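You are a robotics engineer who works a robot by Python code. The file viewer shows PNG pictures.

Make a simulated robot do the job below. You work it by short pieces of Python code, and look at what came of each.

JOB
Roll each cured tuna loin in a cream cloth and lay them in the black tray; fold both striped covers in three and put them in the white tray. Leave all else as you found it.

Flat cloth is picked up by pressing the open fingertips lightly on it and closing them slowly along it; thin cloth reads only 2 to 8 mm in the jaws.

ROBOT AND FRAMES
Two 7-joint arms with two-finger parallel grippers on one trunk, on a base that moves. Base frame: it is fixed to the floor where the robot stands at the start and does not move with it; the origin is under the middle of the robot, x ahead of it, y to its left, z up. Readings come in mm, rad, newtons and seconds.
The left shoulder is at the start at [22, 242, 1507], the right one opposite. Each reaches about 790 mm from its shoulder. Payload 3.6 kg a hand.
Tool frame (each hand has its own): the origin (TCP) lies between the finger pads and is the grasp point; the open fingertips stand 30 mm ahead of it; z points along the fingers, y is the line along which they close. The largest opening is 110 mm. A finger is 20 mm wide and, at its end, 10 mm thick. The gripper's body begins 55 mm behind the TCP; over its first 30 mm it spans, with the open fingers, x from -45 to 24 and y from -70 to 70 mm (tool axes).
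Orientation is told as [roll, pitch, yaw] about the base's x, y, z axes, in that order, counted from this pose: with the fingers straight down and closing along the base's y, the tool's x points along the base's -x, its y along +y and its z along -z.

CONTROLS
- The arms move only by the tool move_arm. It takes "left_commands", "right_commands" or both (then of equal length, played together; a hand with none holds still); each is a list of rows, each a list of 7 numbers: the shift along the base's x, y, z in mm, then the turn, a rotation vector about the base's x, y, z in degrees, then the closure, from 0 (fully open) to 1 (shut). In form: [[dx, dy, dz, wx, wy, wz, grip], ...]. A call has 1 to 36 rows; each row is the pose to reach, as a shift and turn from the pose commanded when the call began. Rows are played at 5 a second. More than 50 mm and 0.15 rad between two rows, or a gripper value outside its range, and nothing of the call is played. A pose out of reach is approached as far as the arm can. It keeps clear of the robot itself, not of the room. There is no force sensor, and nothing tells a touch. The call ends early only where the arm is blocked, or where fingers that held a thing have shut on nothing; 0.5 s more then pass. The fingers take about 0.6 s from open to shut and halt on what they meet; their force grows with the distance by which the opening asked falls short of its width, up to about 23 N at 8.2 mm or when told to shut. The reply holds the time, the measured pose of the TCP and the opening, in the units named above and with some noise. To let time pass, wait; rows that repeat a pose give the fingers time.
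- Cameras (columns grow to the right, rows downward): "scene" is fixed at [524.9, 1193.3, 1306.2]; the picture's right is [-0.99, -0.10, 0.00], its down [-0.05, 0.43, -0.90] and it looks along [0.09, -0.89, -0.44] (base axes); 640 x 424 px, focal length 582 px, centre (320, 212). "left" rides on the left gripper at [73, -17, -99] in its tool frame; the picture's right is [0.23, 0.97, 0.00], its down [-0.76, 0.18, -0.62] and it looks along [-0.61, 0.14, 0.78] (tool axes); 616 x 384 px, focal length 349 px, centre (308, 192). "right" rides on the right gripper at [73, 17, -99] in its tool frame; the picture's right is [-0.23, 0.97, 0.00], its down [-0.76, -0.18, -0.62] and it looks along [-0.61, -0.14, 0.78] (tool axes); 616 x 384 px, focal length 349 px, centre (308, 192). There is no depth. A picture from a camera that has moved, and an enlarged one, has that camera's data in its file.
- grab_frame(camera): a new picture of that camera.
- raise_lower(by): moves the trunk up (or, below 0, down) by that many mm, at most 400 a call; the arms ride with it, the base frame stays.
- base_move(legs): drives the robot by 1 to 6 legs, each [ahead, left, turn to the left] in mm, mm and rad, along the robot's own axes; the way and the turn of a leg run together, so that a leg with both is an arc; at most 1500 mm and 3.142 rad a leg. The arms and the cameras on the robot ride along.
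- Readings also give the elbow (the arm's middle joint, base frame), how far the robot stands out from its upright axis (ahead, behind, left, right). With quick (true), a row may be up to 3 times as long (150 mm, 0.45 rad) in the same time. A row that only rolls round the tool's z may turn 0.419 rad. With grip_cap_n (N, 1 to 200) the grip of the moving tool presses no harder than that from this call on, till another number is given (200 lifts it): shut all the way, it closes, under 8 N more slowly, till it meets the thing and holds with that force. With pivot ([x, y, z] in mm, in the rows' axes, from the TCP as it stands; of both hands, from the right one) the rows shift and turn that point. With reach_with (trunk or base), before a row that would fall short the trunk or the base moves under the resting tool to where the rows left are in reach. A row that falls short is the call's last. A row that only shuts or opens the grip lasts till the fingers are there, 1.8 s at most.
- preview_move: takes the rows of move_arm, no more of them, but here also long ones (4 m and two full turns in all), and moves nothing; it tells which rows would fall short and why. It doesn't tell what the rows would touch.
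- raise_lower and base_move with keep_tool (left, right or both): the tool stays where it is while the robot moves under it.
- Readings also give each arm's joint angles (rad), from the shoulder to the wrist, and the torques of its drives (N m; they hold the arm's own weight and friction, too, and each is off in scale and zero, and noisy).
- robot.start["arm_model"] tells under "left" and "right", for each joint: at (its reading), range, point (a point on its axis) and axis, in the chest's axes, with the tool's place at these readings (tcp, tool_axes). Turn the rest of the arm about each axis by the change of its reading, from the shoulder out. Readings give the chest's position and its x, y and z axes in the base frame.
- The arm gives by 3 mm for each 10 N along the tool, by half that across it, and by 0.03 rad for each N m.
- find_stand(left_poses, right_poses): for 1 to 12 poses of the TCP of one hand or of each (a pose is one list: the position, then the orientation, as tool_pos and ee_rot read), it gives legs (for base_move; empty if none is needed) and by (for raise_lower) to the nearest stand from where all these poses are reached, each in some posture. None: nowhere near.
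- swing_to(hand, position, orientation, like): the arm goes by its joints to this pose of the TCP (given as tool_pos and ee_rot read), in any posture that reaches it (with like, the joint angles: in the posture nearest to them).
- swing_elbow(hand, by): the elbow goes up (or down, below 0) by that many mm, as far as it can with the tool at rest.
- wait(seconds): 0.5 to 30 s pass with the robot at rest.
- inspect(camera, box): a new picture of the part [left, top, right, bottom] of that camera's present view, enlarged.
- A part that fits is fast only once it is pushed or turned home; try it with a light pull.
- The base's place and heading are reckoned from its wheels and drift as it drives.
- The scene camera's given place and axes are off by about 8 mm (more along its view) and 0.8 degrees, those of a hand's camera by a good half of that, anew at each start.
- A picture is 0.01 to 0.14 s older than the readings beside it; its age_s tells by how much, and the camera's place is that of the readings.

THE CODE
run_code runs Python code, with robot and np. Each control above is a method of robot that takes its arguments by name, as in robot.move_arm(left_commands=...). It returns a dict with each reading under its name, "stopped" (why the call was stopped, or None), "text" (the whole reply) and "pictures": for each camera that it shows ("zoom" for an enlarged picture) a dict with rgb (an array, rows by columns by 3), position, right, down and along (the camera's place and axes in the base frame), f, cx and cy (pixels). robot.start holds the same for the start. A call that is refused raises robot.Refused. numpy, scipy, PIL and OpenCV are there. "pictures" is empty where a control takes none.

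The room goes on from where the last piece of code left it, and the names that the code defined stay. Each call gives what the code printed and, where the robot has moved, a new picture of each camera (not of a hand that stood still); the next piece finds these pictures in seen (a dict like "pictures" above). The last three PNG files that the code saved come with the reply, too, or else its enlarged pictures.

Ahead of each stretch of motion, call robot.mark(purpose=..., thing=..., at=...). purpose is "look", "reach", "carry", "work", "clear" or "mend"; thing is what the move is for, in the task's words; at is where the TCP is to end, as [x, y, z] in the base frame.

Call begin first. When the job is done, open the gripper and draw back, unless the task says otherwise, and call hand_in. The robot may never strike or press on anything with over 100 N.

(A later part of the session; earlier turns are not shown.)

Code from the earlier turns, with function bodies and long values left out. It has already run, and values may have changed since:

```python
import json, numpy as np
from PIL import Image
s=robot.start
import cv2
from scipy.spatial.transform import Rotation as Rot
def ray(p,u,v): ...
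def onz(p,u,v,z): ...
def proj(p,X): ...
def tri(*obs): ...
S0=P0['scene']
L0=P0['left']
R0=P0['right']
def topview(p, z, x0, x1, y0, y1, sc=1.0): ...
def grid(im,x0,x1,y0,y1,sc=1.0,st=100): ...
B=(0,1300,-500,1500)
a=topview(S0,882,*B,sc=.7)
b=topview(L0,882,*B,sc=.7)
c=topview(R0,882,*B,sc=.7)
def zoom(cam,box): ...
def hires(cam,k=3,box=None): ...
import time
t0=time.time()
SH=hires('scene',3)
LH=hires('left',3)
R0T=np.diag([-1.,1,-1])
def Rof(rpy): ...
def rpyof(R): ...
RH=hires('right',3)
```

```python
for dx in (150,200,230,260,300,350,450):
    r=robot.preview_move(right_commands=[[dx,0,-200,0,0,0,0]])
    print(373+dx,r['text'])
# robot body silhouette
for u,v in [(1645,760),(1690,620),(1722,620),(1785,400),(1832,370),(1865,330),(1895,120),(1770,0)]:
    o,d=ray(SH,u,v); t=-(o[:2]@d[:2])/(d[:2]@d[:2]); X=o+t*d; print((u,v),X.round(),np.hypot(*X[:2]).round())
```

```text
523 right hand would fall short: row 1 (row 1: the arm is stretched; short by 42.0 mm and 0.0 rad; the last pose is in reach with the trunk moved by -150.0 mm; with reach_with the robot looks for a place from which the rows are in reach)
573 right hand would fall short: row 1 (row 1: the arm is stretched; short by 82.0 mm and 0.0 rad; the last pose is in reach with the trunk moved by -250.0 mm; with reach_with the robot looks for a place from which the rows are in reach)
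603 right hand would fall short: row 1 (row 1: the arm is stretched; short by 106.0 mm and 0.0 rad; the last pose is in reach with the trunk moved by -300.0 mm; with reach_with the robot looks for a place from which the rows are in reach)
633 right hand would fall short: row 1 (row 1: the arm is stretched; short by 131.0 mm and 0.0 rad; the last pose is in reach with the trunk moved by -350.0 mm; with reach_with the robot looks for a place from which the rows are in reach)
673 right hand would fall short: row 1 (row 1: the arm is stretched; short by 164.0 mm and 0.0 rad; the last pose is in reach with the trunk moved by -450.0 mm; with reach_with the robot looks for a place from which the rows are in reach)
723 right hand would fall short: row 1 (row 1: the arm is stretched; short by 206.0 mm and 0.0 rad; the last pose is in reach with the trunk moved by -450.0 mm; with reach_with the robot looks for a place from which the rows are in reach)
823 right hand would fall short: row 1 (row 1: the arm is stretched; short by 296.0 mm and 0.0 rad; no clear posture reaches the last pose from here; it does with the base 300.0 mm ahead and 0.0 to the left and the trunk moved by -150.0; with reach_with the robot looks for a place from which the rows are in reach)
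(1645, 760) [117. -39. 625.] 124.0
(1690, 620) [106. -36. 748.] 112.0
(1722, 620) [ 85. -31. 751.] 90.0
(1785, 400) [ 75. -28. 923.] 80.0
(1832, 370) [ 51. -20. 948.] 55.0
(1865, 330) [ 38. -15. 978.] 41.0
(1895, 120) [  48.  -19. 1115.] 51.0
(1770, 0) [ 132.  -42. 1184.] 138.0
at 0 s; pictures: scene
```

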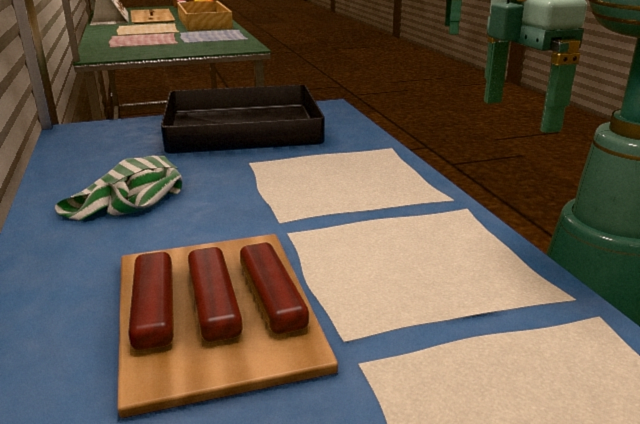

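```python
from scipy.optimize import least_squares
def camR(p): 
    M=np.stack([p['right'],p['down'],p['along']],1);u,_,vt=np.linalg.svd(M);return u@vt
def lite(p): return {k:v for k,v in p.items() if k!='rgb'}
def corr(p,d,drift=None):
    # d: 3 shift in camera axes (mm), 3 rotvec in camera axes (deg); drift: told->world (x,y,deg) 
    R=camR(p);q=dict(p);pos=np.array(p['position'])+R@d[:3];R=R@Rot.from_rotvec(np.radians(d[3:6])).as_matrix()
    if drift is not None:
        D=Rot.from_euler('z',drift[2],degrees=True).as_matrix();c=np.array([500,500,0.])
        pos=D@(pos-c)+c+[drift[0],drift[1],0];R=D@R
    q['position']=pos;q['right'],q['down'],q['along']=R.T;return q
OBS=[] # (camname, cam(lite), stand, u,v, kind, data, sigma_px)
def toolpt(r,h,x): return np.array(r[h+'_tool_pos'])+Rof(r[h+'_ee_rot'])@np.array(x,float)
for n,uv in dict(c1fl=(747,489),c1nl=(1176,445),c1nh=(1362,600),c1fh=(838,668),c2fl=(862,701),c2nl=(1402,626),c2nh=(1728,900),c2fh=(1032,1024),c3fl=(1075,1092),c3nl=(1799,950),tfr=(1030,297)).items():
    OBS.append(('scene',lite(SH),0,*uv,'plane',n,1.5))
for n,uv in dict(c2fh=(966,656),c3fl=(1045,659),c3fh=(1574,740)).items(): OBS.append(('left',lite(LH),0,*uv,'plane',n,2))
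for n,uv in dict(tfr=(521*1.5,486*1.5),c1nl=(1200*1.5,185*1.5)).items(): OBS.append(('right',lite(RH),0,*uv,'plane',n,3))
for x,uv in [((10,-55,30),(508,308)),((-10,-55,30),(509,430)),((10,55,30),(1280,468)),((-10,55,30),(1227,570))]:
    OBS.append(('left',lite(LH),0,*uv,'fixed',toolpt(s,'left',x),6))
for x,uv in [((10,-55,30),(502,433)),((-10,-55,30),(567,543)),((10,55,30),(1358,243)),((-10,55,30),(1358,385))]:
    OBS.append(('right',lite(RH),0,*uv,'fixed',toolpt(s,'right',x),6))
for h,x,uv in [('left',(0,-55,30),(1485,308.5)),('left',(0,63,30),(1657,397)),('right',(0,63,30),(1362,103))]:
    OBS.append(('scene',lite(SH),0,*uv,'told',toolpt(s,h,x),6))
EXTRA=[]
def BA(nst=1,zprior=(882,20),verbose=True):
    names=sorted({o[6] for o in OBS if o[5] in('plane','free')});kind={o[6]:o[5] for o in OBS if o[5] in('plane','free')}
    x0=[np.zeros(18),[zprior[0]],np.zeros(3*nst)]
    for n in names:
        o=[o for o in OBS if o[5] in('plane','free') and o[6]==n][0];x0.append(onz(o[1],o[3],o[4],884))
    x0=np.concatenate(x0);k0=19+3*nst
    def un(x): return dict(scene=x[:6],left=x[6:12],right=x[12:18]),x[18],x[19:k0].reshape(-1,3),{n:x[k0+3*i:k0+3*i+3] for i,n in enumerate(names)}
    def res(x,det=False):
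        C,zT,D,P=un(x);r=[]
        for cn,cam,st,u,v,k,dat,sg in OBS:
            if k=='fixed': q=corr(cam,C[cn]);X=dat
            elif k=='told':
                q=corr(cam,C[cn]);c=np.array([500,500,0.]);X=Rot.from_euler('z',D[st][2],degrees=True).apply(dat-c)+c+[D[st][0],D[st][1],0]
            else: q=corr(cam,C[cn],None if cn=='scene' else D[st]);X=P[dat]
            e=(proj(q,X)-[u,v]);r+=list(e/sg)
            if det and np.abs(e/sg).max()>1.5: print('  resid',cn,st,k,dat,e.round(1))
        r+=list(C['scene']/[6,6,10,.6,.6,.6]);r+=list(C['left']/[4,4,6,.4,.4,.4]);r+=list(C['right']/[4,4,6,.4,.4,.4])
        r.append((zT-zprior[0])/zprior[1]);r+=list(D[0]/.01)
        for i in range(1,nst): r+=list((D[i]-D[i-1])/[12,12,1.0])
        for n in names:
            if kind[n]=='plane': r.append((P[n][2]-zT-1)/.7)
        for f in EXTRA: r+=list(f(C,zT,D,P))
        return np.array(r)
    so=least_squares(res,x0,loss='soft_l1');res(so.x,verbose)
    sd=np.sqrt(np.diag(np.linalg.inv(so.jac.T@so.jac)))
    if verbose: print('zT',so.x[18].round(1),'+-',sd[18].round(1))
    return un(so.x)
CAL,zT,DR,PT=BA()
print(CAL)
for n,p in PT.items(): print(n,p.round(1))
for a,b in [('c1fl','c1nl'),('c1fh','c1nh'),('c1fl','c1fh'),('c1nl','c1nh'),('c2fl','c2nl'),('c2fh','c2nh'),('c2fl','c2fh'),('c2nl','c2nh'),('c3fl','c3nl'),('c3fl','c3fh')]:
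    d=PT[a]-PT[b];print(a,b,np.linalg.norm(d).round(1),np.degrees(np.arctan2(d[1],d[0])).round(1))
Sc=corr(SH,CAL['scene'])
e=[onz(Sc,u,v,zT) for u,v in [(1030,297),(1640,765),(1919,980)]];print(e,np.arctan2(-(e[2]-e[0])[0],(e[2]-e[0])[1]))
e=[onz(Sc,u,v,zT) for u,v in [(125,392),(0,700),(160,374)]];print(e,np.arctan2(-(e[1]-e[0])[0],(e[1]-e[0])[1]))
```

```text
zT 877.9 +- 3.1
{'scene': array([ 6.095,  5.125,  9.161, -0.247, -0.459,  0.07 ]), 'left': array([ 3.83 , -6.123, -4.945, -0.812,  0.123, -0.021]), 'right': array([ 0.76 ,  0.907, 10.589,  0.141, -0.152, -0.328])}
c1fh [675.6 382.5 878.9]
c1fl [780.  133.8 878.9]
c1nh [394.6 268.8 878.9]
c1nl [500.2  24.5 879.5]
c2fh [552.5 664.3 879.3]
c2fl [657.2 417.3 878.9]
c2nh [271.7 552.8 878.9]
c2nl [375.9 300.9 878.9]
c3fh [429.  943.4 878.9]
c3fl [534.7 697.6 877.7]
c3nl [253.4 585.6 878.9]
tfr [ 630.2 -360.1  878.7]
c1fl c1nl 300.3 21.3
c1fh c1nh 303.2 22.0
c1fl c1fh 269.7 -67.2
c1nl c1nh 266.1 -66.6
c2fl c2nl 304.4 22.5
c2fh c2nh 302.2 21.6
c2fl c2fh 268.2 -67.0
c2nl c2nh 272.6 -67.5
c3fl c3nl 302.8 21.7
c3fl c3fh 267.6 -66.7
[array([ 630.589, -361.17 ,  877.883]), array([281.281, 440.98 , 877.883]), array([212.807, 599.364, 877.883])] 0.41026685699236637
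[array([1301.899,  -22.174,  877.883]), array([1095.654,  459.514,  877.883]), array([1298.615,  -67.967,  877.883])] 0.4045538917707409
at 0 s; pictures: none, as the robot has not moved
```

```python
TH=0.405;RT=Rot.from_euler('z',TH).as_matrix()
def W(u,v,z): return RT@np.array([u,v,z],float)
def T(X): return RT.T@np.array(X,float)
def inT(p):
    q=dict(p)
    for k in('position','right','down','along'): q[k]=RT.T@np.array(p[k])
    return q
for n,p in PT.items(): print(n,T(p).round(0))
St=inT(Sc);Lt=inT(corr(LH,CAL['left']))
print('edge',[onz(St,u,v,zT).round() for u,v in [(1030,297),(1640,765),(1919,980),(125,392),(0,700)]])
print('board bottom',[onz(St,u,v,zT).round() for u,v in [(355,1256),(1015,1119)]])
for h in (10,12,15): print('board top',h,[onz(St,u,v,zT+h).round() for u,v in [(352,1224),(1015,1089),(830,702),(363,767)]])
print('tray bottom',[onz(St,u,v,zT).round() for u,v in [(495,460),(970,432)]])
for h in (55,60,65): print('tray top',h,[onz(St,u,v,zT+h).round() for u,v in [(482,380),(975,352),(916,254),(509,273)]])
print('loin1 L cam bottom edge',[onz(Lt,u,v,zT+12).round() for u,v in [(560,700),(915,730)]])
print('white',[onz(Lt,u,v,zT).round() for u,v in [(1655,760),(1848,548)]],[onz(Lt,1712,842,zT+h).round() for h in(50,60,70)])
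print('red',onz(Lt,1300,822,zT+10).round())
def boxpts(c,L,Wd,H,r,yaw):
    pts=[];sp=np.random.RandomState(0).randn(400,3);sp/=np.linalg.norm(sp,axis=1)[:,None]
    P=np.sign(sp)*[Wd/2-r,L/2-r,H/2-r]+r*sp
    return P@Rot.from_euler('z',yaw).as_matrix().T+c
def projs(p,X):
    r=X-p['position'];z=r@p['along'];return np.stack([p['cx']+p['f']*(r@p['right'])/z,p['cy']+p['f']*(r@p['down'])/z],1)
def redmask(im):
    im=im.astype(float);return ((im[...,0]>1.9*im[...,1])&(im[...,1]<im[...,2]*1.9+4)&(im[...,0]>25)).astype('u1')
m=redmask(SH['rgb']);m[:700]=0;m[:,1000:]=0;m=cv2.morphologyEx(m,cv2.MORPH_OPEN,np.ones((5,5)))
cs,_=cv2.findContours(m,cv2.RETR_EXTERNAL,cv2.CHAIN_APPROX_NONE);cs=[c for c in cs if cv2.contourArea(c)>5000];cs.sort(key=lambda c:-c[:,0,0].mean())
ang=np.linspace(0,2*np.pi,48,endpoint=False);Dn=np.stack([np.cos(ang),np.sin(ang)],1)
sup=[(c[:,0].astype(float)@Dn.T).max(0)+.5 for c in cs]
def res(x):
    L,Wd,H,r=x[:4];out=[]
    for i in range(3):
        u,v,yw=x[4+3*i:7+3*i];out+=list((projs(St,boxpts([u,v,zT+12+H/2],L,Wd,H,r,yw))@Dn.T).max(0)-sup[i])
    return out
so=least_squares(res,[170,45,32,10,830,270,0,900,270,0,970,270,0],loss='soft_l1');print(so.x,np.abs(so.fun).max())
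B=(380,1250,-650,900)
Image.fromarray(grid(topview(St,zT,*B,sc=.9),*B,sc=.9)).save('a.png')
```

```text
c1fh [772.  85. 879.]
c1fl [ 770. -184.  879.]
c1nh [469.  92. 879.]
c1nl [ 469. -175.  879.]
c2fh [770. 393. 879.]
c2fl [768. 125. 879.]
c2nh [468. 401. 879.]
c2nl [464. 128. 879.]
c3fh [766. 698. 879.]
c3fl [766. 430. 878.]
c3nl [464. 438. 879.]
tfr [ 437. -579.  879.]
edge [array([ 437., -580.,  878.]), array([432., 294., 878.]), array([432., 467., 878.]), array([1188., -533.,  878.]), array([1188.,   -9.,  878.])]
board bottom [array([1011.,  436.,  878.]), array([791., 438., 878.])]
board top 10 [array([1011.,  433.,  888.]), array([790., 434., 888.]), array([788., 137., 888.]), array([1009.,  135.,  888.])]
board top 12 [array([1011.,  435.,  890.]), array([791., 437., 890.]), array([788., 141., 890.]), array([1008.,  139.,  890.])]
board top 15 [array([1010.,  438.,  893.]), array([792., 440., 893.]), array([790., 146., 893.]), array([1008.,  144.,  893.])]
tray bottom [array([ 925., -294.,  878.]), array([ 596., -250.,  878.])]
tray top 55 [array([ 927., -302.,  933.]), array([ 588., -261.,  933.]), array([ 552., -549.,  933.]), array([ 889., -591.,  933.])]
tray top 60 [array([ 927., -285.,  938.]), array([ 593., -246.,  938.]), array([ 557., -529.,  938.]), array([ 890., -570.,  938.])]
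tray top 65 [array([ 927., -269.,  943.]), array([ 598., -230.,  943.]), array([ 563., -510.,  943.]), array([ 891., -550.,  943.])]
loin1 L cam bottom edge [array([824., 215., 890.]), array([811., 378., 890.])]
white [array([772., 747., 878.]), array([637., 743., 878.])] [array([772., 746., 928.]), array([761., 732., 938.]), array([751., 717., 948.])]
red [842. 586. 888.]
[162.595  34.354   0.814   1.989 820.433 247.408   0.048 896.561 238.331  -0.008 971.026 228.342  -0.055] 6.800039191377209
at 0 s; pictures: a.png
```

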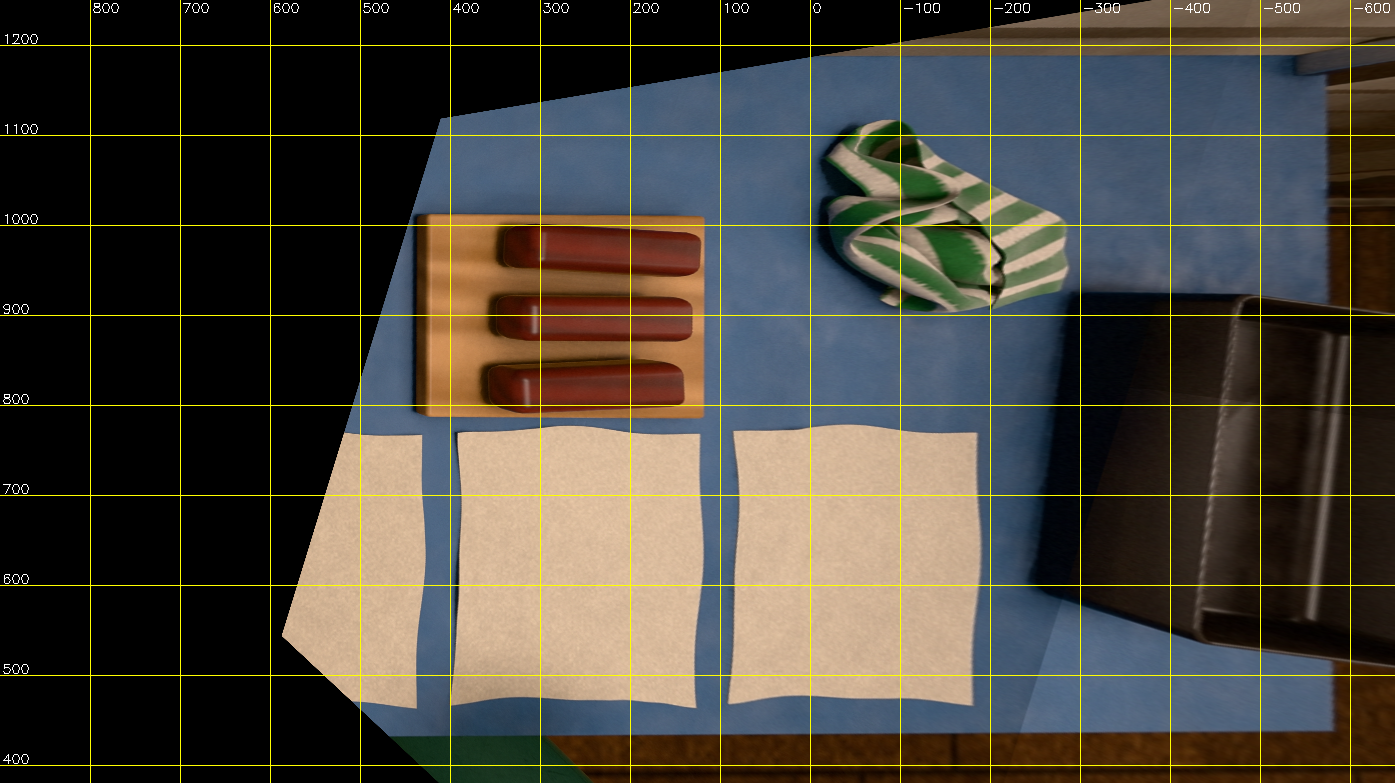

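```python
im=cv2.GaussianBlur(SH['rgb'],(0,0),1.2).astype(float)
m=((im[...,0]>2.1*im[...,1])&(im[...,1]<60)).astype('u1');m[:700]=0;m[1080:]=0;m[:,960:]=0
m=cv2.morphologyEx(m,cv2.MORPH_OPEN,np.ones((5,5)));m=cv2.morphologyEx(m,cv2.MORPH_CLOSE,np.ones((25,25)))
cs,_=cv2.findContours(m,cv2.RETR_EXTERNAL,cv2.CHAIN_APPROX_NONE);cs=[c for c in cs if cv2.contourArea(c)>5000];cs.sort(key=lambda c:-c[:,0,0].mean())
sup=[(c[:,0].astype(float)@Dn.T).max(0)+.5 for c in cs]
so=least_squares(res,[170,45,32,10,830,270,0,900,270,0,970,270,0],loss='soft_l1');print(so.x,np.abs(so.fun).max())
v=SH['rgb'].copy();x=so.x
for i in range(3):
    u_,v_,yw=x[4+3*i:7+3*i];h=cv2.convexHull(projs(St,boxpts([u_,v_,zT+12+x[2]/2],*x[:4],yw)).astype('i4'));cv2.polylines(v,[h],True,(0,255,255),1)
h=cv2.convexHull(projs(Lt,boxpts([x[4],x[5],zT+12+x[2]/2],*x[:4],x[6])).astype('i4'));v2=LH['rgb'].copy();cv2.polylines(v2,[h],True,(0,255,255),1)
Image.fromarray(np.vstack([v[690:1100,340:1040],v2[620:900,380:1080]])).save('a.png')
```

```text
[169.486  43.969  33.385  10.809 829.825 296.092   0.048 900.357 289.286  -0.009 969.992 280.12   -0.06 ] 6.817422409259109
at 0 s; pictures: a.png
```

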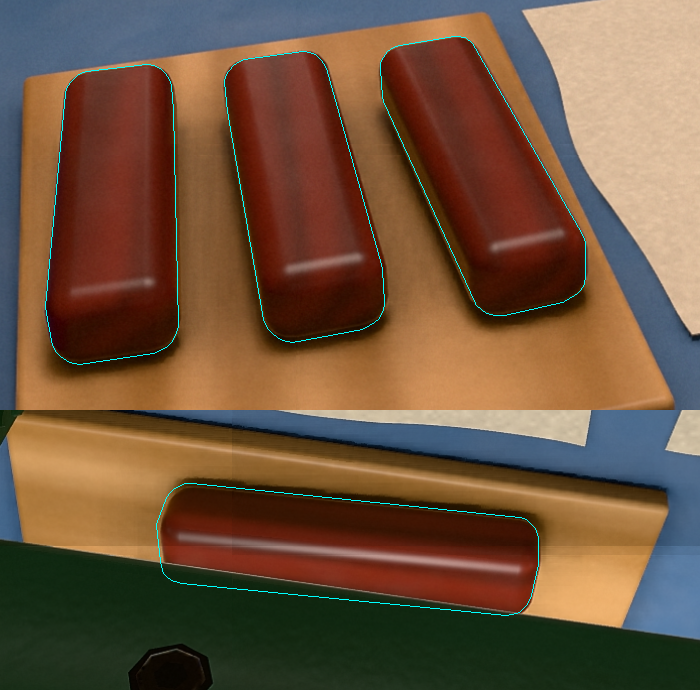

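```python
import re
for z in (912,1050):
  out=[]
  for x in range(540,830,15):
    t=robot.preview_move(right_commands=[[x-373.6,0,z-1113.7,0,0,0,0]])['text']
    m=re.search(r'trunk moved by (-?\d+)',t);out.append((x,'base' if 'with the base' in t else (m.group(1) if m else 'ok')))
  print(z,out)
r=robot.preview_move(right_commands=[[0,0,-50,0,0,0,0]]);print(r)
```

```text
912 [(540, '-200'), (555, '-200'), (570, '-250'), (585, '-250'), (600, '-300'), (615, '-300'), (630, '-350'), (645, '-400'), (660, '-400'), (675, '-450'), (690, '-500'), (705, '-400'), (720, '-450'), (735, '-500'), (750, '-550'), (765, 'base'), (780, 'base'), (795, 'base'), (810, 'base'), (825, 'base')]
1050 [(540, 'ok'), (555, 'ok'), (570, '-150'), (585, '-50'), (600, '-100'), (615, '-150'), (630, '-200'), (645, '-250'), (660, '-300'), (675, '-350'), (690, '-400'), (705, 'base'), (720, 'base'), (735, 'base'), (750, 'base'), (765, 'base'), (780, 'base'), (795, 'base'), (810, 'base'), (825, 'base')]
{'stopped': None, 'text': 'every row is in reach', 'every row is in reach': '', 'pictures': {}}
at 0 s; pictures: scene
```

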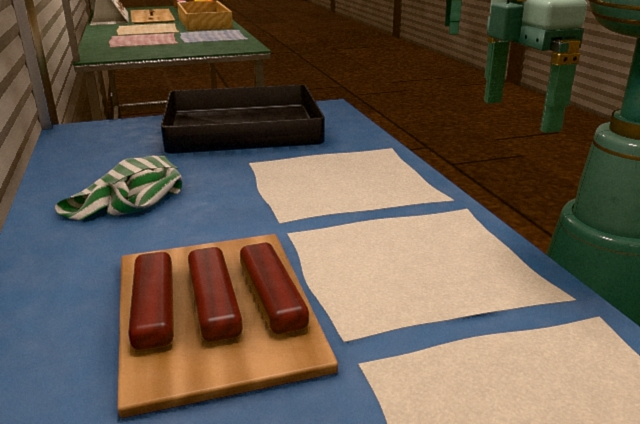

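```python
LAST={'r':s}
def show(r,keys=None):
    LAST['r']=r
    o=[]
    for h in('left','right'):
        if h+'_tool_pos' in r:
            R=RT.T@Rof(r[h+'_ee_rot'])
            o.append(f"{h[0]}: UVz{T(r[h+'_tool_pos']).round(1).tolist()} rpyT{np.degrees(rpyof(R)).round(1).tolist()} w{r[h+'_gripper_width']} elb{T(r[h+'_elbow']).round().tolist()} q{np.round(r[h+'_joint angles'],2).tolist()}")
    print('t',r.get('t'),'stopped',r['stopped']);print('\n'.join(o))
    if 'robot x, y, heading' in r:
        b=r['robot x, y, heading'];print('base UV',T([b[0],b[1],0])[:2].round(),'hd',round(b[2]-TH,3),'chest',T(r['chest position']).round(),'trunk',r['trunk travel left (down, up)'])
robot.mark(purpose='reach',thing='cured tuna loin',at=W(830,296,912).round().tolist())
r=robot.raise_lower(by=-250,keep_tool='both');print(r['text'])
```

```text
t: 2.4
left_tool_pos: [362.0, 505.9, 1128.9]
left_ee_rot: [-0.003, 0.007, 0.374]
left_gripper_width: 110.1
left_joint angles: [0.23, 1.304, -0.209, 1.738, 1.97, -1.979, 1.241]
left_joint torques: [8.93, 12.25, 6.76, 1.44, -0.13, -0.04, -0.01]
left_elbow: [74.9, 541.0, 1313.8]
right_tool_pos: [373.7, -237.1, 1114.5]
right_ee_rot: [0.005, 0.0, 0.005]
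right_gripper_width: 110.1
right_joint angles: [0.55, 0.642, -0.543, 2.075, 2.766, 2.873, 2.667]
right_joint torques: [11.65, 3.57, 5.16, 2.84, -0.05, -0.06, 0.02]
right_elbow: [180.1, -416.9, 1182.9]
right hand out of reach, approached as far as the arm can: row 1
trunk travel left (down, up): [-508.0, 255.0]
robot x, y, heading: [-0.1, -2.9, -0.004]
stands out: [430.0, 310.0, 610.0, 490.0]
chest position: [9.5, 0.1, 1394.7]
chest axes: [[0.9997, 0.0, -0.0256], [0.0, 1.0, -0.0001], [0.0256, 0.0001, 0.9997]]
at 2 s; pictures: scene
```

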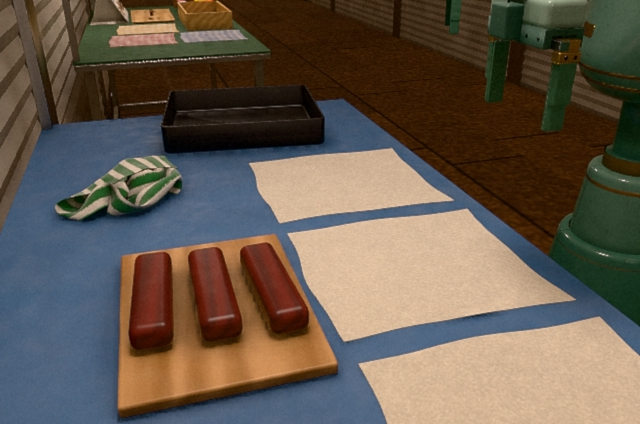

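```python
show(r)
AM=s['arm_model']
def rod(a,t):
    K=np.array([[0,-a[2],a[1]],[a[2],0,-a[0]],[-a[1],a[0],0]]);return np.eye(3)+np.sin(t)*K+(1-np.cos(t))*K@K
AMn={h:dict(at=np.array(m['at']),rng=np.array(m['range']),pt=np.array(m['point']),ax=np.array([np.array(a)/np.linalg.norm(a) for a in m['axis']]),tcp=np.array(m['tcp']),R=Rot.from_matrix(np.array(m['tool_axes']).T).as_matrix()) for h,m in AM.items()}
def fk(h,q):
    m=AMn[h];R=np.eye(3);t=np.zeros(3);P=[];A=[]
    for i in range(7):
        P.append(R@m['pt'][i]+t);A.append(R@m['ax'][i])
        Ri=rod(m['ax'][i],q[i]-m['at'][i]);t=t+R@(m['pt'][i]-Ri@m['pt'][i]);R=R@Ri
    return R@m['tcp']+t,R@m['R'],np.array(P),np.array(A)
def chest(r): return np.array(r['chest position']),Rot.from_matrix(np.array(r['chest axes']).T).as_matrix()
for h in('left','right'):
    c,Rc=chest(r);p,R,P,A=fk(h,r[h+'_joint angles']);print(c+Rc@p,r[h+'_tool_pos'],rpyof(Rc@R),c+Rc@P[3])
def chestT(U,V,hd,by):
    b=-by;lean=np.interp(b,[0,112,250,400,550],[.005,.026,.12,.26,.44]);x=370*np.sin(lean)
    Rz=Rot.from_euler('z',hd).as_matrix()
    return np.array([U,V,1507+by])+Rz@[x,0,0],Rz@Rot.from_euler('y',lean).as_matrix()
def ik(h,ch,p,R,q0,iters=60,mar=.06):
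    c,Rc=ch;p=Rc.T@(np.array(p)-c);R=Rc.T@R;q=np.array(q0,float);m=AMn[h];lo=m['rng'][:,0]+mar;hi=m['rng'][:,1]-mar
    for it in range(iters):
        pp,RR,P,A=fk(h,q);e=np.r_[(p-pp)/300,Rot.from_matrix(R@RR.T).as_rotvec()]
        if np.linalg.norm(e)<1e-3:break
        J=np.vstack([np.cross(A,pp-P).T/300,A.T]);act=np.ones(7)
        for _ in range(3):
            Ja=J*act;dq=Ja.T@np.linalg.solve(Ja@Ja.T+2e-3*np.eye(6),e)
            bad=((q<=lo+1e-6)&(dq<0))|((q>=hi-1e-6)&(dq>0))
            if not bad.any():break
            act[bad]=0
        dq*=min(1,.4/max(1e-9,np.abs(dq).max()));q=np.clip(q+dq,lo,hi)
    return q,np.linalg.norm(e)*300,c+Rc@P[3]
def RTo(yaw=0,pitch=0,roll=0): # table-frame tool orientation, degrees: first yaw about z, then tilt about V (pitch>0: fingers point back to robot), then about U
    return (Rot.from_euler('x',roll,degrees=True)*Rot.from_euler('y',pitch,degrees=True)*Rot.from_euler('z',yaw,degrees=True)).as_matrix()@R0T
qL=np.array(r['left_joint angles']);qR=np.array(r['right_joint angles'])
for yaw in(-90,90):
  for st in [(265,60,-.405,-250),(265,100,-.405,-200),(280,150,-.405,-250)]:
    ch=chestT(*st);print('yaw',yaw,st);q=qL
    for tp in [(830,296,1000),(830,296,925),(648,262,912),(900,289,925),(648,565,912),(970,280,925),(970,280,980),(648,-45,912)]:
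        q,e,el=ik('left',ch,tp,RTo(yaw),q);print('  ',tp,round(e,1),el.round(),q.round(2))
```

```text
t 2.4 stopped None
l: UVz[532.0, 322.3, 1128.9] rpyT[-0.2, 0.4, -1.8] w110.1 elb[282.0, 468.0, 1314.0] q[0.23, 1.3, -0.21, 1.74, 1.97, -1.98, 1.24]
r: UVz[250.0, -365.2, 1114.5] rpyT[0.3, 0.0, -22.9] w110.1 elb[1.0, -454.0, 1183.0] q[0.55, 0.64, -0.54, 2.08, 2.77, 2.87, 2.67]
base UV [-1. -3.] hd -0.409 chest [   9.   -4. 1395.] trunk [-508.0, 255.0]
[ 361.769  505.677 1129.814] [362.0, 505.9, 1128.9] [-0.004  0.005  0.374] [  74.874  540.975 1314.064]
[ 373.088 -237.091 1114.572] [373.7, -237.1, 1114.5] [0.006 0.001 0.005] [ 180.355 -416.537 1182.895]
yaw -90 (265, 60, -0.405, -250)
   (830, 296, 1000) 0.0 [ 607.  465. 1116.] [ 0.53  1.04 -0.24  1.8   2.04 -2.39  0.08]
   (830, 296, 925) 0.0 [ 584.  439. 1060.] [ 0.37  0.85 -0.12  1.72  1.73 -2.3  -0.12]
   (648, 262, 912) 0.0 [ 486.  499. 1068.] [-0.21  0.93 -0.02  2.39  1.64 -2.18  0.25]
   (900, 289, 925) 0.2 [ 633.  391. 1069.] [ 0.66  0.75 -0.23  1.37  1.6  -2.26 -0.32]
   (648, 565, 912) 0.0 [ 367.  504. 1070.] [-0.61  0.64  1.01  1.83  1.71 -2.16 -0.95]
   (970, 280, 925) 0.2 [ 686.  337. 1112.] [ 1.    0.65 -0.43  0.87  1.42 -2.03 -0.62]
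   (970, 280, 980) 0.1 [ 691.  344. 1127.] [ 1.05  0.68 -0.4   0.97  1.55 -2.25 -0.46]
   (648, -45, 912) 0.0 [ 630.  234. 1025.] [ 0.8   0.28 -1.03  1.85  1.72 -2.47  0.97]
yaw -90 (265, 100, -0.405, -200)
   (830, 296, 1000) 0.0 [ 605.  466. 1126.] [ 0.53  0.85 -0.32  1.71  1.82 -2.35  0.04]
   (830, 296, 925) 0.3 [ 580.  438. 1082.] [ 0.41  0.69 -0.22  1.58  1.51 -2.2  -0.21]
   (648, 262, 912) 0.0 [ 479.  495. 1069.] [-0.08  0.74 -0.24  2.23  1.44 -2.2   0.21]
   (900, 289, 925) 0.1 [ 627.  385. 1099.] [ 0.67  0.57 -0.25  1.2   1.34 -2.12 -0.45]
   (648, 565, 912) 0.0 [ 360.  552. 1123.] [-0.67  0.68  0.77  1.84  1.54 -1.89 -0.93]
   (970, 280, 925) 0.1 [ 689.  323. 1170.] [ 1.07  0.47 -0.47  0.53  1.19 -1.76 -0.81]
   (970, 280, 980) 0.0 [ 687.  341. 1170.] [ 1.05  0.53 -0.41  0.76  1.31 -2.03 -0.62]
   (648, -45, 912) 0.0 [ 561.  225. 1044.] [ 0.6   0.04 -0.84  1.56  1.32 -2.38  0.62]
yaw -90 (280, 150, -0.405, -250)
   (830, 296, 1000) 0.0 [ 654.  507. 1099.] [ 0.72  0.89 -0.47  1.87  2.09 -2.52  0.4 ]
   (830, 296, 925) 0.0 [ 619.  479. 1040.] [ 0.51  0.7  -0.3   1.78  1.75 -2.45  0.17]
   (648, 262, 912) 0.0 [ 555.  526. 1028.] [ 0.19  0.79 -0.48  2.39  1.71 -2.44  0.68]
   (900, 289, 925) 0.1 [ 654.  424. 1045.] [ 0.7   0.55 -0.26  1.44  1.57 -2.43 -0.07]
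   (648, 565, 912) 0.0 [ 366.  563. 1038.] [-0.55  0.51  0.89  2.13  1.74 -2.37 -0.61]
   (970, 280, 925) 0.1 [ 699.  378. 1090.] [ 0.98  0.47 -0.35  0.97  1.34 -2.16 -0.41]
   (970, 280, 980) 0.1 [ 706.  380. 1104.] [ 1.03  0.48 -0.31  1.06  1.5  -2.42 -0.23]
   (648, -45, 912) 0.0 [ 595.  226. 1015.] [ 0.75 -0.08 -0.91  1.54  1.52 -2.58  0.9 ]
yaw 90 (265, 60, -0.405, -250)
   (830, 296, 1000) 0.2 [ 624.  493. 1242.] [ 1.58  1.35 -1.65  1.8   2.01 -1.67  2.94]
   (830, 296, 925) 0.1 [ 635.  481. 1222.] [ 1.43  1.29 -1.7   1.72  1.84 -1.43  2.85]
   (648, 262, 912) 58.5 [ 556.  538. 1242.] [ 1.23  1.6  -1.74  2.27  1.58 -1.18  2.94]
   (900, 289, 925) 0.0 [ 669.  439. 1204.] [ 1.38  1.1  -1.58  1.37  1.93 -1.5   2.69]
   (648, 565, 912) 0.0 [ 436.  566. 1300.] [ 1.21  2.03 -1.88  1.83  1.87 -0.95  1.97]
   (970, 280, 925) 0.0 [ 702.  368. 1180.] [ 1.33  0.84 -1.38  0.87  1.93 -1.62  2.48]
   (970, 280, 980) 0.1 [ 701.  383. 1204.] [ 1.43  0.9  -1.38  0.97  1.99 -1.77  2.58]
   (648, -45, 912) 90.0 [ 705.  145. 1316.] [ 1.96  0.09 -2.51  1.6   2.53 -0.76  2.94]
yaw 90 (265, 100, -0.405, -200)
   (830, 296, 1000) 0.2 [ 650.  500. 1289.] [ 1.6   1.18 -1.87  1.71  1.92 -1.45  2.94]
   (830, 296, 925) 0.2 [ 661.  481. 1260.] [ 1.44  1.09 -1.9   1.58  1.79 -1.24  2.86]
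   (648, 262, 912) 73.6 [ 643.  508. 1298.] [ 1.78  1.19 -2.51  2.04  1.63 -0.87  2.94]
   (900, 289, 925) 0.0 [ 702.  406. 1291.] [ 1.68  0.81 -2.36  1.2   2.2  -1.03  2.5 ]
   (648, 565, 912) 0.0 [ 397.  608. 1240.] [ 1.98  2.11 -2.39  1.84  1.6  -1.3   2.21]
   (970, 280, 925) 0.2 [ 712.  329. 1237.] [ 1.47  0.56 -2.22  0.53  2.53 -1.27  2.2 ]
   (970, 280, 980) 0.0 [ 715.  355. 1285.] [ 1.65  0.65 -2.27  0.76  2.49 -1.3   2.32]
   (648, -45, 912) 78.2 [ 682.  151. 1305.] [ 1.73 -0.04 -2.51  1.31  2.53 -0.79  2.94]
yaw 90 (280, 150, -0.405, -250)
   (830, 296, 1000) 10.8 [ 693.  507. 1330.] [ 2.22  0.98 -2.51  1.83  2.12 -1.22  2.94]
   (830, 296, 925) 5.8 [ 711.  486. 1297.] [ 2.01  0.92 -2.51  1.76  1.96 -1.02  2.94]
   (648, 262, 912) 103.5 [ 679.  541. 1269.] [ 1.94  1.13 -2.51  2.12  1.8  -0.94  2.94]
   (900, 289, 925) 0.1 [ 728.  452. 1281.] [ 1.9   0.81 -2.4   1.44  2.15 -1.09  2.74]
   (648, 565, 912) 0.0 [ 377.  643. 1169.] [ 2.07  2.29 -2.26  2.13  1.64 -1.65  2.44]
   (970, 280, 925) 0.0 [ 743.  398. 1251.] [ 1.75  0.64 -2.32  0.97  2.4  -1.21  2.48]
   (970, 280, 980) 0.1 [ 739.  411. 1285.] [ 1.89  0.68 -2.33  1.06  2.42 -1.31  2.55]
   (648, -45, 912) 81.1 [ 683.  164. 1310.] [ 1.95 -0.17 -2.51  1.39  2.72 -0.79  2.94]
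at 2 s; pictures: none, as the robot has not moved
```

```python
from scipy.spatial.transform import Slerp
from scipy.interpolate import PchipInterpolator
CMD={}
def sync(r,hands=('left','right')):
    for h in hands:
        g=CMD[h][2] if h in CMD else 110.
        CMD[h]=(T(r[h+'_tool_pos']),RT.T@Rof(r[h+'_ee_rot']),g)
sync(r)
def cur(h): return CMD[h][0].copy()
def build(paths,step=40,astep=7.5,minrows=None):
    # paths: {hand:[(pos|None,R|None,width|None),...]} same number of waypoints; smooth through the waypoints
    hs=list(paths);n=len(paths[hs[0]]);K={}
    for h in hs:
        k=[CMD[h]]
        for w in paths[h]: k.append(tuple(k[-1][i] if w[i] is None else (np.array(w[i],float) if i<2 else float(w[i])) for i in range(3)))
        K[h]=k
    st=step if hasattr(step,'__len__') else [step]*n
    for infl in np.arange(1,3,.08):
        ns=[]
        for i in range(n):
            m=1
            for h in hs:
                a,b=K[h][i],K[h][i+1]
                m=max(m,np.ceil(infl*np.linalg.norm(b[0]-a[0])/st[i]-1e-6),np.ceil(infl*np.degrees(Rot.from_matrix(b[1]@a[1].T).magnitude())/astep-1e-6))
            if minrows: m=max(m,minrows[i])
            ns.append(int(m))
        tk=np.r_[0,np.cumsum(ns)];ts=np.arange(1,tk[-1]+1);out={};ok=True
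        for h in hs:
            P=PchipInterpolator(tk,np.array([k[0] for k in K[h]]))(ts);Rr=Slerp(tk,Rot.from_matrix([k[1] for k in K[h]]))(ts).as_matrix();G=np.interp(ts,tk,[k[2] for k in K[h]])
            out[h]=list(zip(P,Rr,G))
            if np.linalg.norm(np.diff(np.vstack([K[h][0][0],P]),axis=0),axis=1).max()>48.5: ok=False
        if ok: return out
    raise Exception('no')
def torows(h,seq):
    p0,R0_,_=CMD[h]
    return [[float(v) for v in np.r_[RT@(p-p0),np.degrees(RT@Rot.from_matrix(R@R0_.T).as_rotvec()),np.clip(1-g/110,0,1)].round(4)] for p,R,g in seq]
def prev(seqs):
    n=len(next(iter(seqs.values())));idx=np.unique(np.linspace(0,n-1,min(n,36)).round().astype(int))
    return robot.preview_move(**{h+'_commands':torows(h,[q[i] for i in idx]) for h,q in seqs.items()})['text']
def play(seqs,check=True,quiet=False,**kw):
    n=len(next(iter(seqs.values())))
    if check:
        t=prev(seqs)
        if 'every row is in reach' not in t: print('NOT PLAYED:',t);raise Exception('out of reach')
    for i in range(0,n,36):
        r=robot.move_arm(**{h+'_commands':torows(h,q[i:i+36]) for h,q in seqs.items()},**kw)
        for h,q in seqs.items(): CMD[h]=q[i:i+36][-1]
        LAST['r']=r
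        ex=[k for k in r if r[k]=='' or 'reach' in k or 'short' in k]
        if r['stopped'] or ex:
            print('!!',r['text']);sync(r,list(seqs));raise Exception('stopped')
    if not quiet: show(r)
    return r
def go(left=None,right=None,step=40,astep=7.5,minrows=None,dry=False,**kw):
    seqs=build({h:p for h,p in(('left',left),('right',right)) if p},step,astep,minrows)
    if dry: print(len(next(iter(seqs.values()))),'rows',prev(seqs));return seqs
    return play(seqs,**kw)
def mark(p,t,uvz): robot.mark(purpose=p,thing=t,at=[float(v) for v in W(*uvz).round()])
_=go(left=[((532,300,1120),RTo(-90),110)],right=[((250,-365,1110),RTo(90),110)],dry=True)
ch=chestT(0,0,-.409,-112);q=qR
for y in range(-20,91,20):
    q,e,el=ik('right',ch,(250,-365,1110),RTo(y),q);print(y,round(e,1),el.round(),q.round(2))
```

```text
16 rows every row is in reach
-20 3.3 [  -1. -452. 1181.] [ 0.54  0.64 -0.56  2.07  2.8   2.8   2.67]
0 3.3 [  -1. -452. 1181.] [ 0.54  0.64 -0.56  2.07  2.8   2.8   2.32]
20 3.3 [  -1. -452. 1181.] [ 0.54  0.64 -0.56  2.07  2.8   2.8   1.97]
40 3.3 [  -1. -452. 1181.] [ 0.54  0.64 -0.56  2.07  2.8   2.8   1.62]
60 3.3 [  -1. -452. 1181.] [ 0.54  0.64 -0.56  2.07  2.8   2.8   1.27]
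80 3.3 [  -1. -452. 1181.] [ 0.54  0.64 -0.56  2.07  2.8   2.8   0.92]
at 2 s; pictures: scene
```

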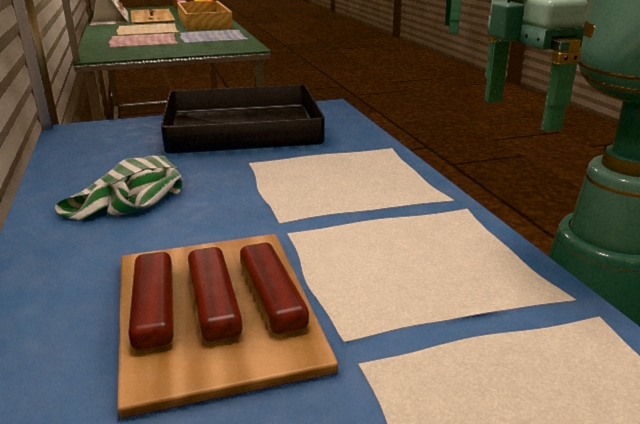

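```python
mark('reach','cured tuna loin',(830,296,925))
r=go(left=[((532,300,1125),RTo(-90),72)],right=[((250,-365,1110),RTo(90),72)],astep=8.3)
```

```text
t 5.6 stopped None
l: UVz[532.3, 300.4, 1124.2] rpyT[0.0, 0.0, -90.1] w72.0 elb[286.0, 445.0, 1265.0] q[0.24, 1.12, -0.09, 1.76, 1.96, -2.23, -0.15]
r: UVz[250.1, -365.4, 1109.1] rpyT[0.2, -0.2, 89.9] w72.0 elb[0.0, -458.0, 1186.0] q[0.56, 0.66, -0.58, 2.07, 2.88, 2.76, 0.81]
base UV [-1. -3.] hd -0.409 chest [   9.   -4. 1394.] trunk [-508.0, 255.0]
at 6 s; pictures: scene, right, left
```

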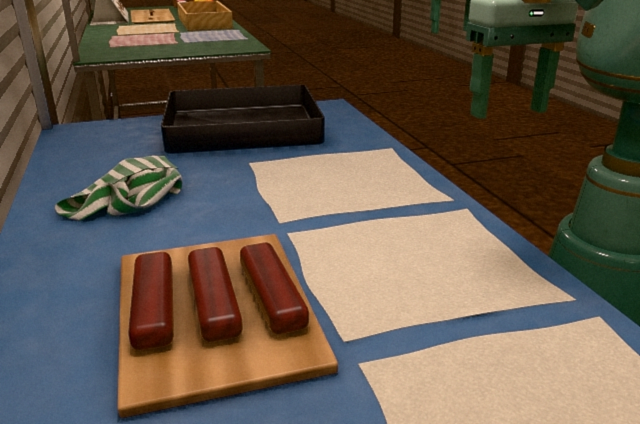

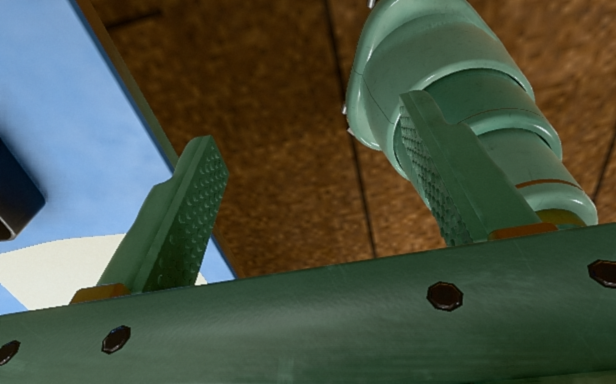

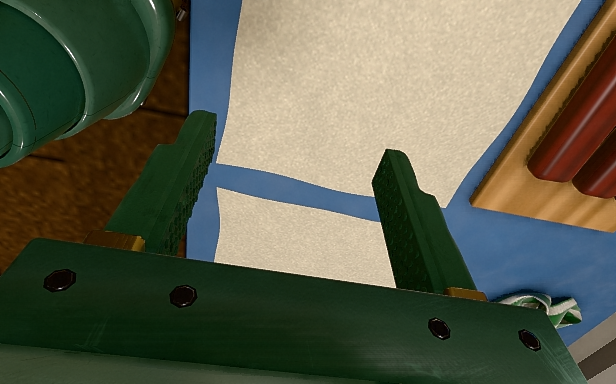

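```python
def zoomat(cam,u,v,k=6):
    Wd,H=(640,424) if cam=='scene' else (616,384);w=int(np.ceil(Wd/k));h=int(round(w*H/Wd))
    x0=int(np.clip(u-w/2,0,Wd-w));y0=int(np.clip(v-h/2,0,H-h));return zoom(cam,[x0,y0,x0+w,y0+h])
def tozoom(base,p,u,v): k=p['f']/base['f'];return (u-base['cx'])*k+p['cx'],(v-base['cy'])*k+p['cy']
def corner(cam,base,u,v,dirn,rad=7):
    p=zoomat(cam,u,v);uz,vz=tozoom(base,p,u,v);im=cv2.GaussianBlur(p['rgb'],(0,0),1).astype(int)
    m=(im[...,0]>im[...,2]*.95)&(im[...,0]>110);yy,xx=np.nonzero(m);k=np.hypot(xx-uz,yy-vz)<rad*6;xx,yy=xx[k],yy[k]
    i=np.argmax(xx*dirn[0]+yy*dirn[1]);return lite(p),xx[i]+.5,yy[i]+.5
L1=seen['left'];R1=seen['right']
for n,u,v,d in [('c2nl',217,163,(-1,1)),('c1nh',217,187,(-1,-1)),('c2fl',446,207,(1,1))]:
    p,a,b=corner('left',L1,u,v,d);print(n,a,b,tozoom(L1,p,u,v));OBS.append(('left',p,0,a,b,'plane',n,3))
CAL,zT,DR,PT=BA();print(CAL)
for n,p in PT.items(): print(n,T(p).round(0),end='; ')
Rt=inT(corr(R1,CAL['right']))
print([onz(Rt,u,v,z).round() for u,v,z in [(345,115,60),(348,135,100),(370,5,60),(383,150,200)]])
p=zoom('right',[280,0,616,230]);Image.fromarray(p['rgb']).save('a.png')
```

```text
c2nl 306.5 191.5 (310.99810996563565, 191.97302405498277)
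c1nh 310.5 192.5 (310.99810996563565, 191.9987972508591)
c2fl 310.5 195.5 (310.97319587628886, 192.00360824742268)
zT 879.2 +- 3.0
{'scene': array([10.839,  5.654, 17.753, -0.125, -0.62 ,  0.109]), 'left': array([ 4.083, -5.344, -5.307, -0.541,  0.023,  0.092]), 'right': array([ 0.627,  0.784, 10.496,  0.073, -0.1  , -0.325])}
c1fh [769.  85. 880.]; c1fl [ 767. -184.  880.]; c1nh [469.  91. 880.]; c1nl [ 469. -175.  881.]; c2fh [766. 391. 881.]; c2fl [765. 124. 880.]; c2nh [468. 399. 880.]; c2nl [465. 129. 880.]; c3fh [764. 694. 880.]; c3fl [763. 429. 879.]; c3nl [464. 436. 880.]; tfr [ 437. -579.  880.]; [array([234., 144.,  60.]), array([236., 203., 100.]), array([ 106., -186.,   60.]), array([131., 228., 200.])]
at 6 s; pictures: a.png
```

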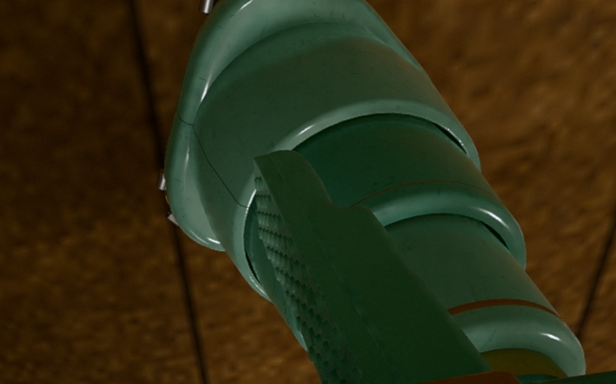

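```python
r=robot.raise_lower(by=-110);show(r);print(r['chest axes'],r['stands out'])
def drive_to(U,V,hd,**kw):
    # hd relative to table; single leg (holonomic); arc compensated
    b=LAST['r']['robot x, y, heading'];d=W(U,V,0)[:2]-b[:2];a=hd+TH-b[2]
    c,sn=np.cos(b[2]),np.sin(b[2]);d=np.array([c*d[0]+sn*d[1],-sn*d[0]+c*d[1]])
    if abs(a)>1e-3:
        M=np.array([[np.sin(a),-(1-np.cos(a))],[1-np.cos(a),np.sin(a)]])/a;d=np.linalg.solve(M,d)
    r=robot.base_move(legs=[[float(d[0]),float(d[1]),float(a)]],**kw);show(r);sync(r);return r
r=drive_to(265,100,-TH);print(r['text'])
```

```text
t 7.4 stopped None
l: UVz[531.4, 300.2, 1015.7] rpyT[0.1, -0.1, -90.0] w72.0 elb[299.0, 469.0, 1240.0] q[0.42, 1.44, -0.49, 1.83, 1.96, -1.77, -0.29]
r: UVz[249.6, -365.1, 999.9] rpyT[0.1, -0.2, 89.9] w72.0 elb[6.0, -464.0, 1070.0] q[0.56, 0.67, -0.55, 2.14, 2.79, 2.86, 0.75]
base UV [-1. -3.] hd -0.409 chest [  25.  -10. 1284.] trunk [-398.0, 365.0]
[[0.9972, 0.0, -0.0742], [0.0, 1.0, -0.0001], [0.0742, 0.0001, 0.9972]] [440.0, 310.0, 610.0, 500.0]
t 10.0 stopped None
l: UVz[800.2, 404.7, 1013.0] rpyT[-0.1, -0.1, -89.9] w72.0 elb[565.0, 573.0, 1239.0] q[0.42, 1.44, -0.49, 1.83, 1.96, -1.77, -0.3]
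r: UVz[519.4, -261.3, 998.9] rpyT[0.3, -0.2, 90.0] w72.0 elb[273.0, -360.0, 1070.0] q[0.56, 0.67, -0.55, 2.14, 2.79, 2.86, 0.75]
base UV [270. 101.] hd -0.403 chest [ 294.   93. 1284.] trunk [-397.0, 366.0]
t: 10.0
left_tool_pos: [576.0, 687.2, 1013.0]
left_ee_rot: [-0.002, -0.002, -1.164]
left_gripper_width: 72.0
left_joint angles: [0.419, 1.435, -0.49, 1.829, 1.958, -1.766, -0.295]
left_joint torques: [8.22, 11.32, 6.91, 1.03, 0.02, -0.02, -0.05]
left_elbow: [294.1, 749.0, 1239.0]
right_tool_pos: [580.3, -35.5, 998.9]
right_ee_rot: [0.005, -0.003, 1.976]
right_gripper_width: 72.0
right_joint angles: [0.56, 0.67, -0.546, 2.136, 2.791, 2.857, 0.75]
right_joint torques: [11.07, 4.29, 4.76, 3.19, 0.01, 0.01, 0.04]
right_elbow: [393.1, -223.0, 1070.1]
trunk travel left (down, up): [-397.0, 366.0]
robot x, y, heading: [208.7, 199.3, 0.002]
stands out: [440.0, 320.0, 610.0, 500.0]
chest position: [233.5, 201.5, 1284.2]
chest axes: [[0.9971, 0.0015, -0.0759], [-0.0016, 1.0, -0.0013], [0.0759, 0.0014, 0.9971]]
at 10 s; pictures: scene, right, left
```

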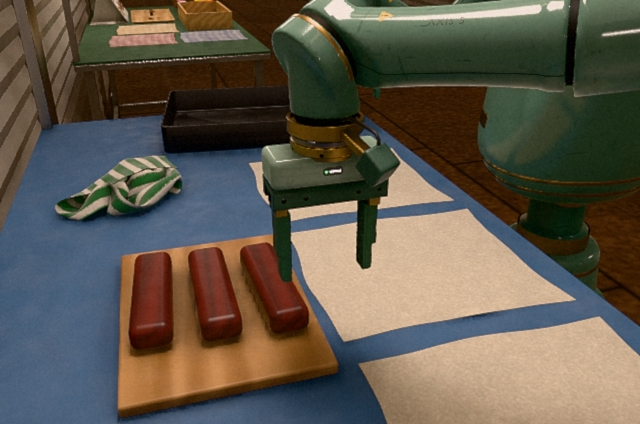

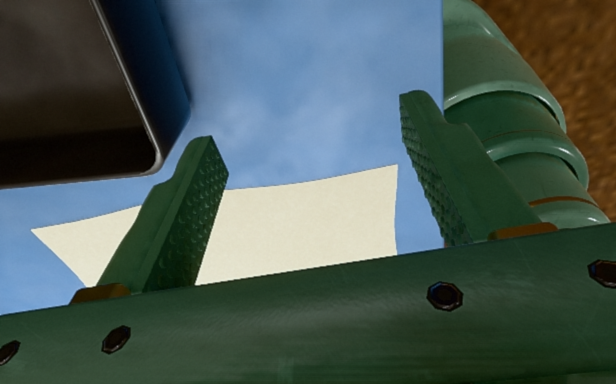

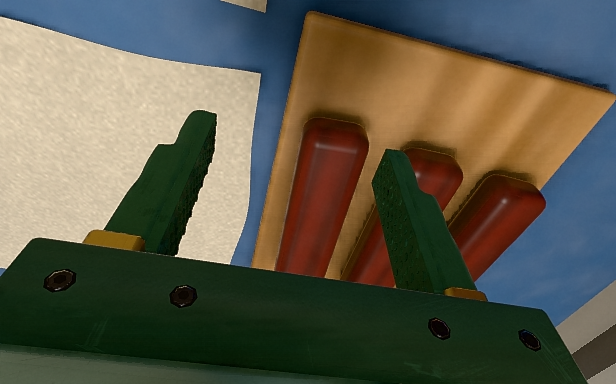

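```python
L2=seen['left'];R2=seen['right'];S2=seen['scene'];r2=LAST['r']
for cam,base,n,u,v,d in [('left',L2,'c2fh',261,73,(1,-1)),('left',L2,'c3fl',266,13,(1,1)),('right',R2,'c1fl',31,229,(-1,-.3)),('right',R2,'c1nl',398,164,(1,-1))]:
    p,a,b=corner(cam,base,u,v,d);print(n,a,b,tozoom(base,p,u,v));OBS.append((cam,p,1,a,b,'plane',n,4))
p=zoom('scene',[250,210,410,316]);SZ=p
v=p['rgb'].copy();q=corr(p,CAL['scene'])
for y in(-36,36):
    for x in(-10,10):
        for o in (0,10):
            uv=proj(q,toolpt(r2,'left',(x,y+np.sign(y)*o,30)));print((x,y,o),uv.round());cv2.circle(v,tuple(int(a) for a in uv),2,(255,255,0),-1)
Image.fromarray(v).resize((1280,848)).save('a.png')
```

```text
c2fh 309.5 196.5 (311.02869415807555, 192.05137457044668)
c3fl 306.5 73.5 (311.02989690721654, 77.83694158075582)
c1fl 183.5 197.5 (185.4733676975943, 191.96890034364264)
c1nl 307.5 194.5 (310.9216494845362, 192.05326460481098)
(-10, -36, 0) [393. 214.]
(-10, -36, 10) [430. 208.]
(10, -36, 0) [420. 254.]
(10, -36, 10) [457. 247.]
(-10, 36, 0) [120. 259.]
(-10, 36, 10) [ 81. 266.]
(10, 36, 0) [139. 302.]
(10, 36, 10) [ 99. 308.]
at 10 s; pictures: a.png
```

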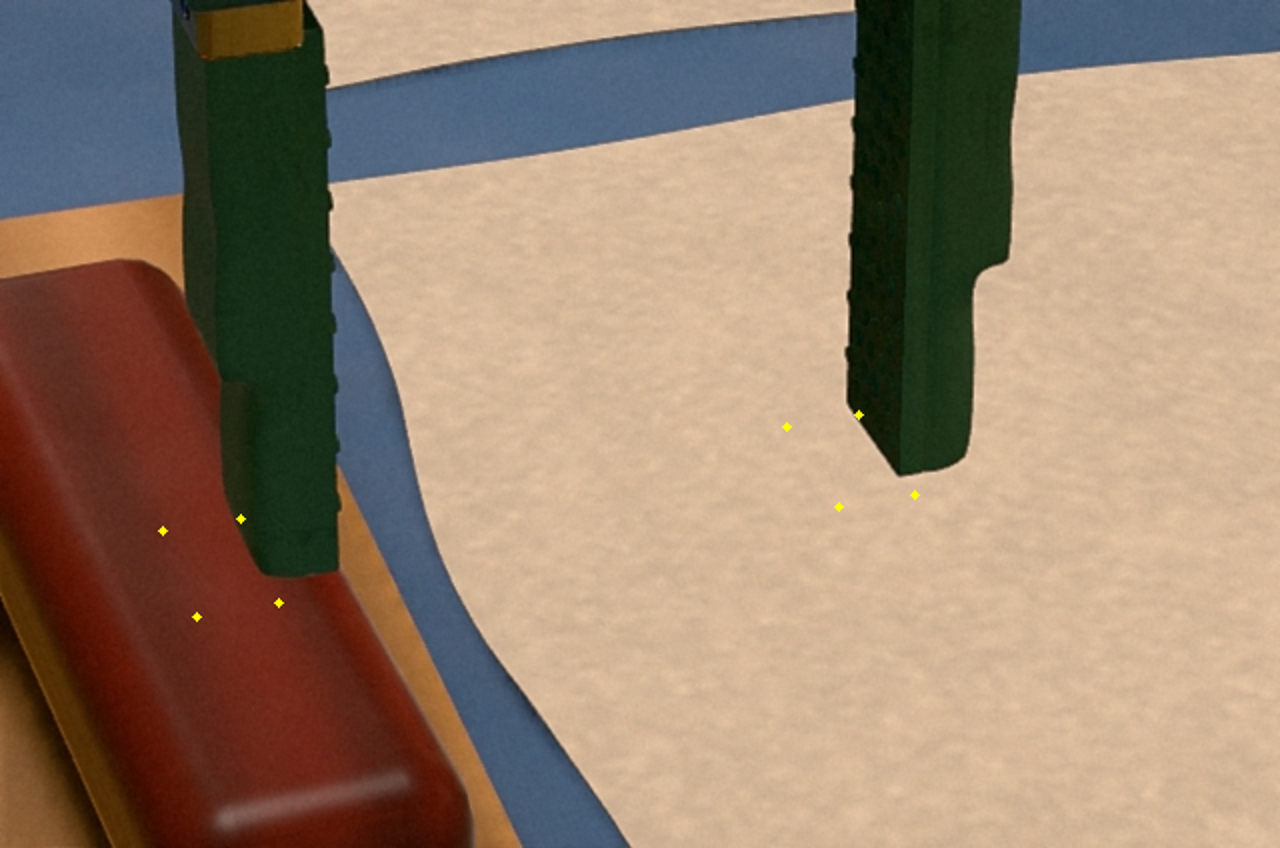

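```python
for x,uv in [((-10,-36,30),(847,403)),((10,-36,30),(900,476)),((10,36,30),(338,571))]:
    OBS.append(('scene',lite(SZ),1,uv[0]/2,uv[1]/2,'told',toolpt(r2,'left',x),6))
CAL,zT,DR,PT=BA(2);print(CAL,DR)
def undrift(X,d):
    c=np.array([500,500,0.]);return Rot.from_euler('z',-d[2],degrees=True).apply(np.array(X)-c-[d[0],d[1],0])+c
def scene_told(p,st):
    q=corr(p,CAL['scene']);d=DR[st];Ri=Rot.from_euler('z',-d[2],degrees=True)
    q['position']=undrift(q['position'],d)
    for k in('right','down','along'): q[k]=Ri.apply(q[k])
    return inT(q)
def hand(cam,p): return inT(corr(p,CAL[cam]))
for n,p in PT.items(): print(n,T(undrift(p,DR[1])).round(0),end='; ')
St=scene_told(SH,1)
def res(x):
    L,Wd,H,r_=x[:4];out=[]
    for i in range(3):
        u,v,yw=x[4+3*i:7+3*i];out+=list((projs(St,boxpts([u,v,zT+12+H/2],L,Wd,H,r_,yw))@Dn.T).max(0)-sup[i])
    return out
so=least_squares(res,[170,45,32,10,830,270,0,900,270,0,970,270,0],loss='soft_l1');x=so.x;print('\n',x);LO=x.copy()
Lt=hand('left',L2);v=cv2.resize(L2['rgb'],None,fx=2,fy=2,interpolation=cv2.INTER_CUBIC)
for i in range(3):
    u_,v_,yw=x[4+3*i:7+3*i];h=cv2.convexHull((2*projs(Lt,boxpts([u_,v_,zT+12+x[2]/2],*x[:4],yw))).astype('i4'));cv2.polylines(v,[h],True,(0,255,255),1)
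Image.fromarray(v).save('a.png')
print('board corner',tri((St,1015,1089),(Lt,308,12)))
```

```text
zT 879.6 +- 1.7
{'scene': array([ 8.617,  7.203, 16.356, -0.027, -0.516,  0.034]), 'left': array([ 3.94 , -5.593, -5.618, -0.64 ,  0.067,  0.06 ]), 'right': array([ 1.308,  0.455, 11.744,  0.064, -0.397, -0.271])} [[ 0.     0.    -0.   ]
 [-5.84  -5.069  0.075]]
c1fh [777.  88. 881.]; c1fl [ 775. -179.  881.]; c1nh [476.  94. 881.]; c1nl [ 473. -175.  881.]; c2fh [775. 394. 881.]; c2fl [773. 126. 880.]; c2nh [476. 402. 881.]; c2nl [473. 131. 881.]; c3fh [772. 697. 881.]; c3fl [772. 432. 879.]; c3nl [472. 439. 881.]; tfr [ 442. -577.  881.]; 
 [168.337  43.478  33.058  10.701 834.644 298.547   0.046 904.404 291.908  -0.009 973.246 282.906  -0.06 ]
board corner (array([796.937, 440.519, 893.735]), [0.4, 0.4])
at 10 s; pictures: a.png
```

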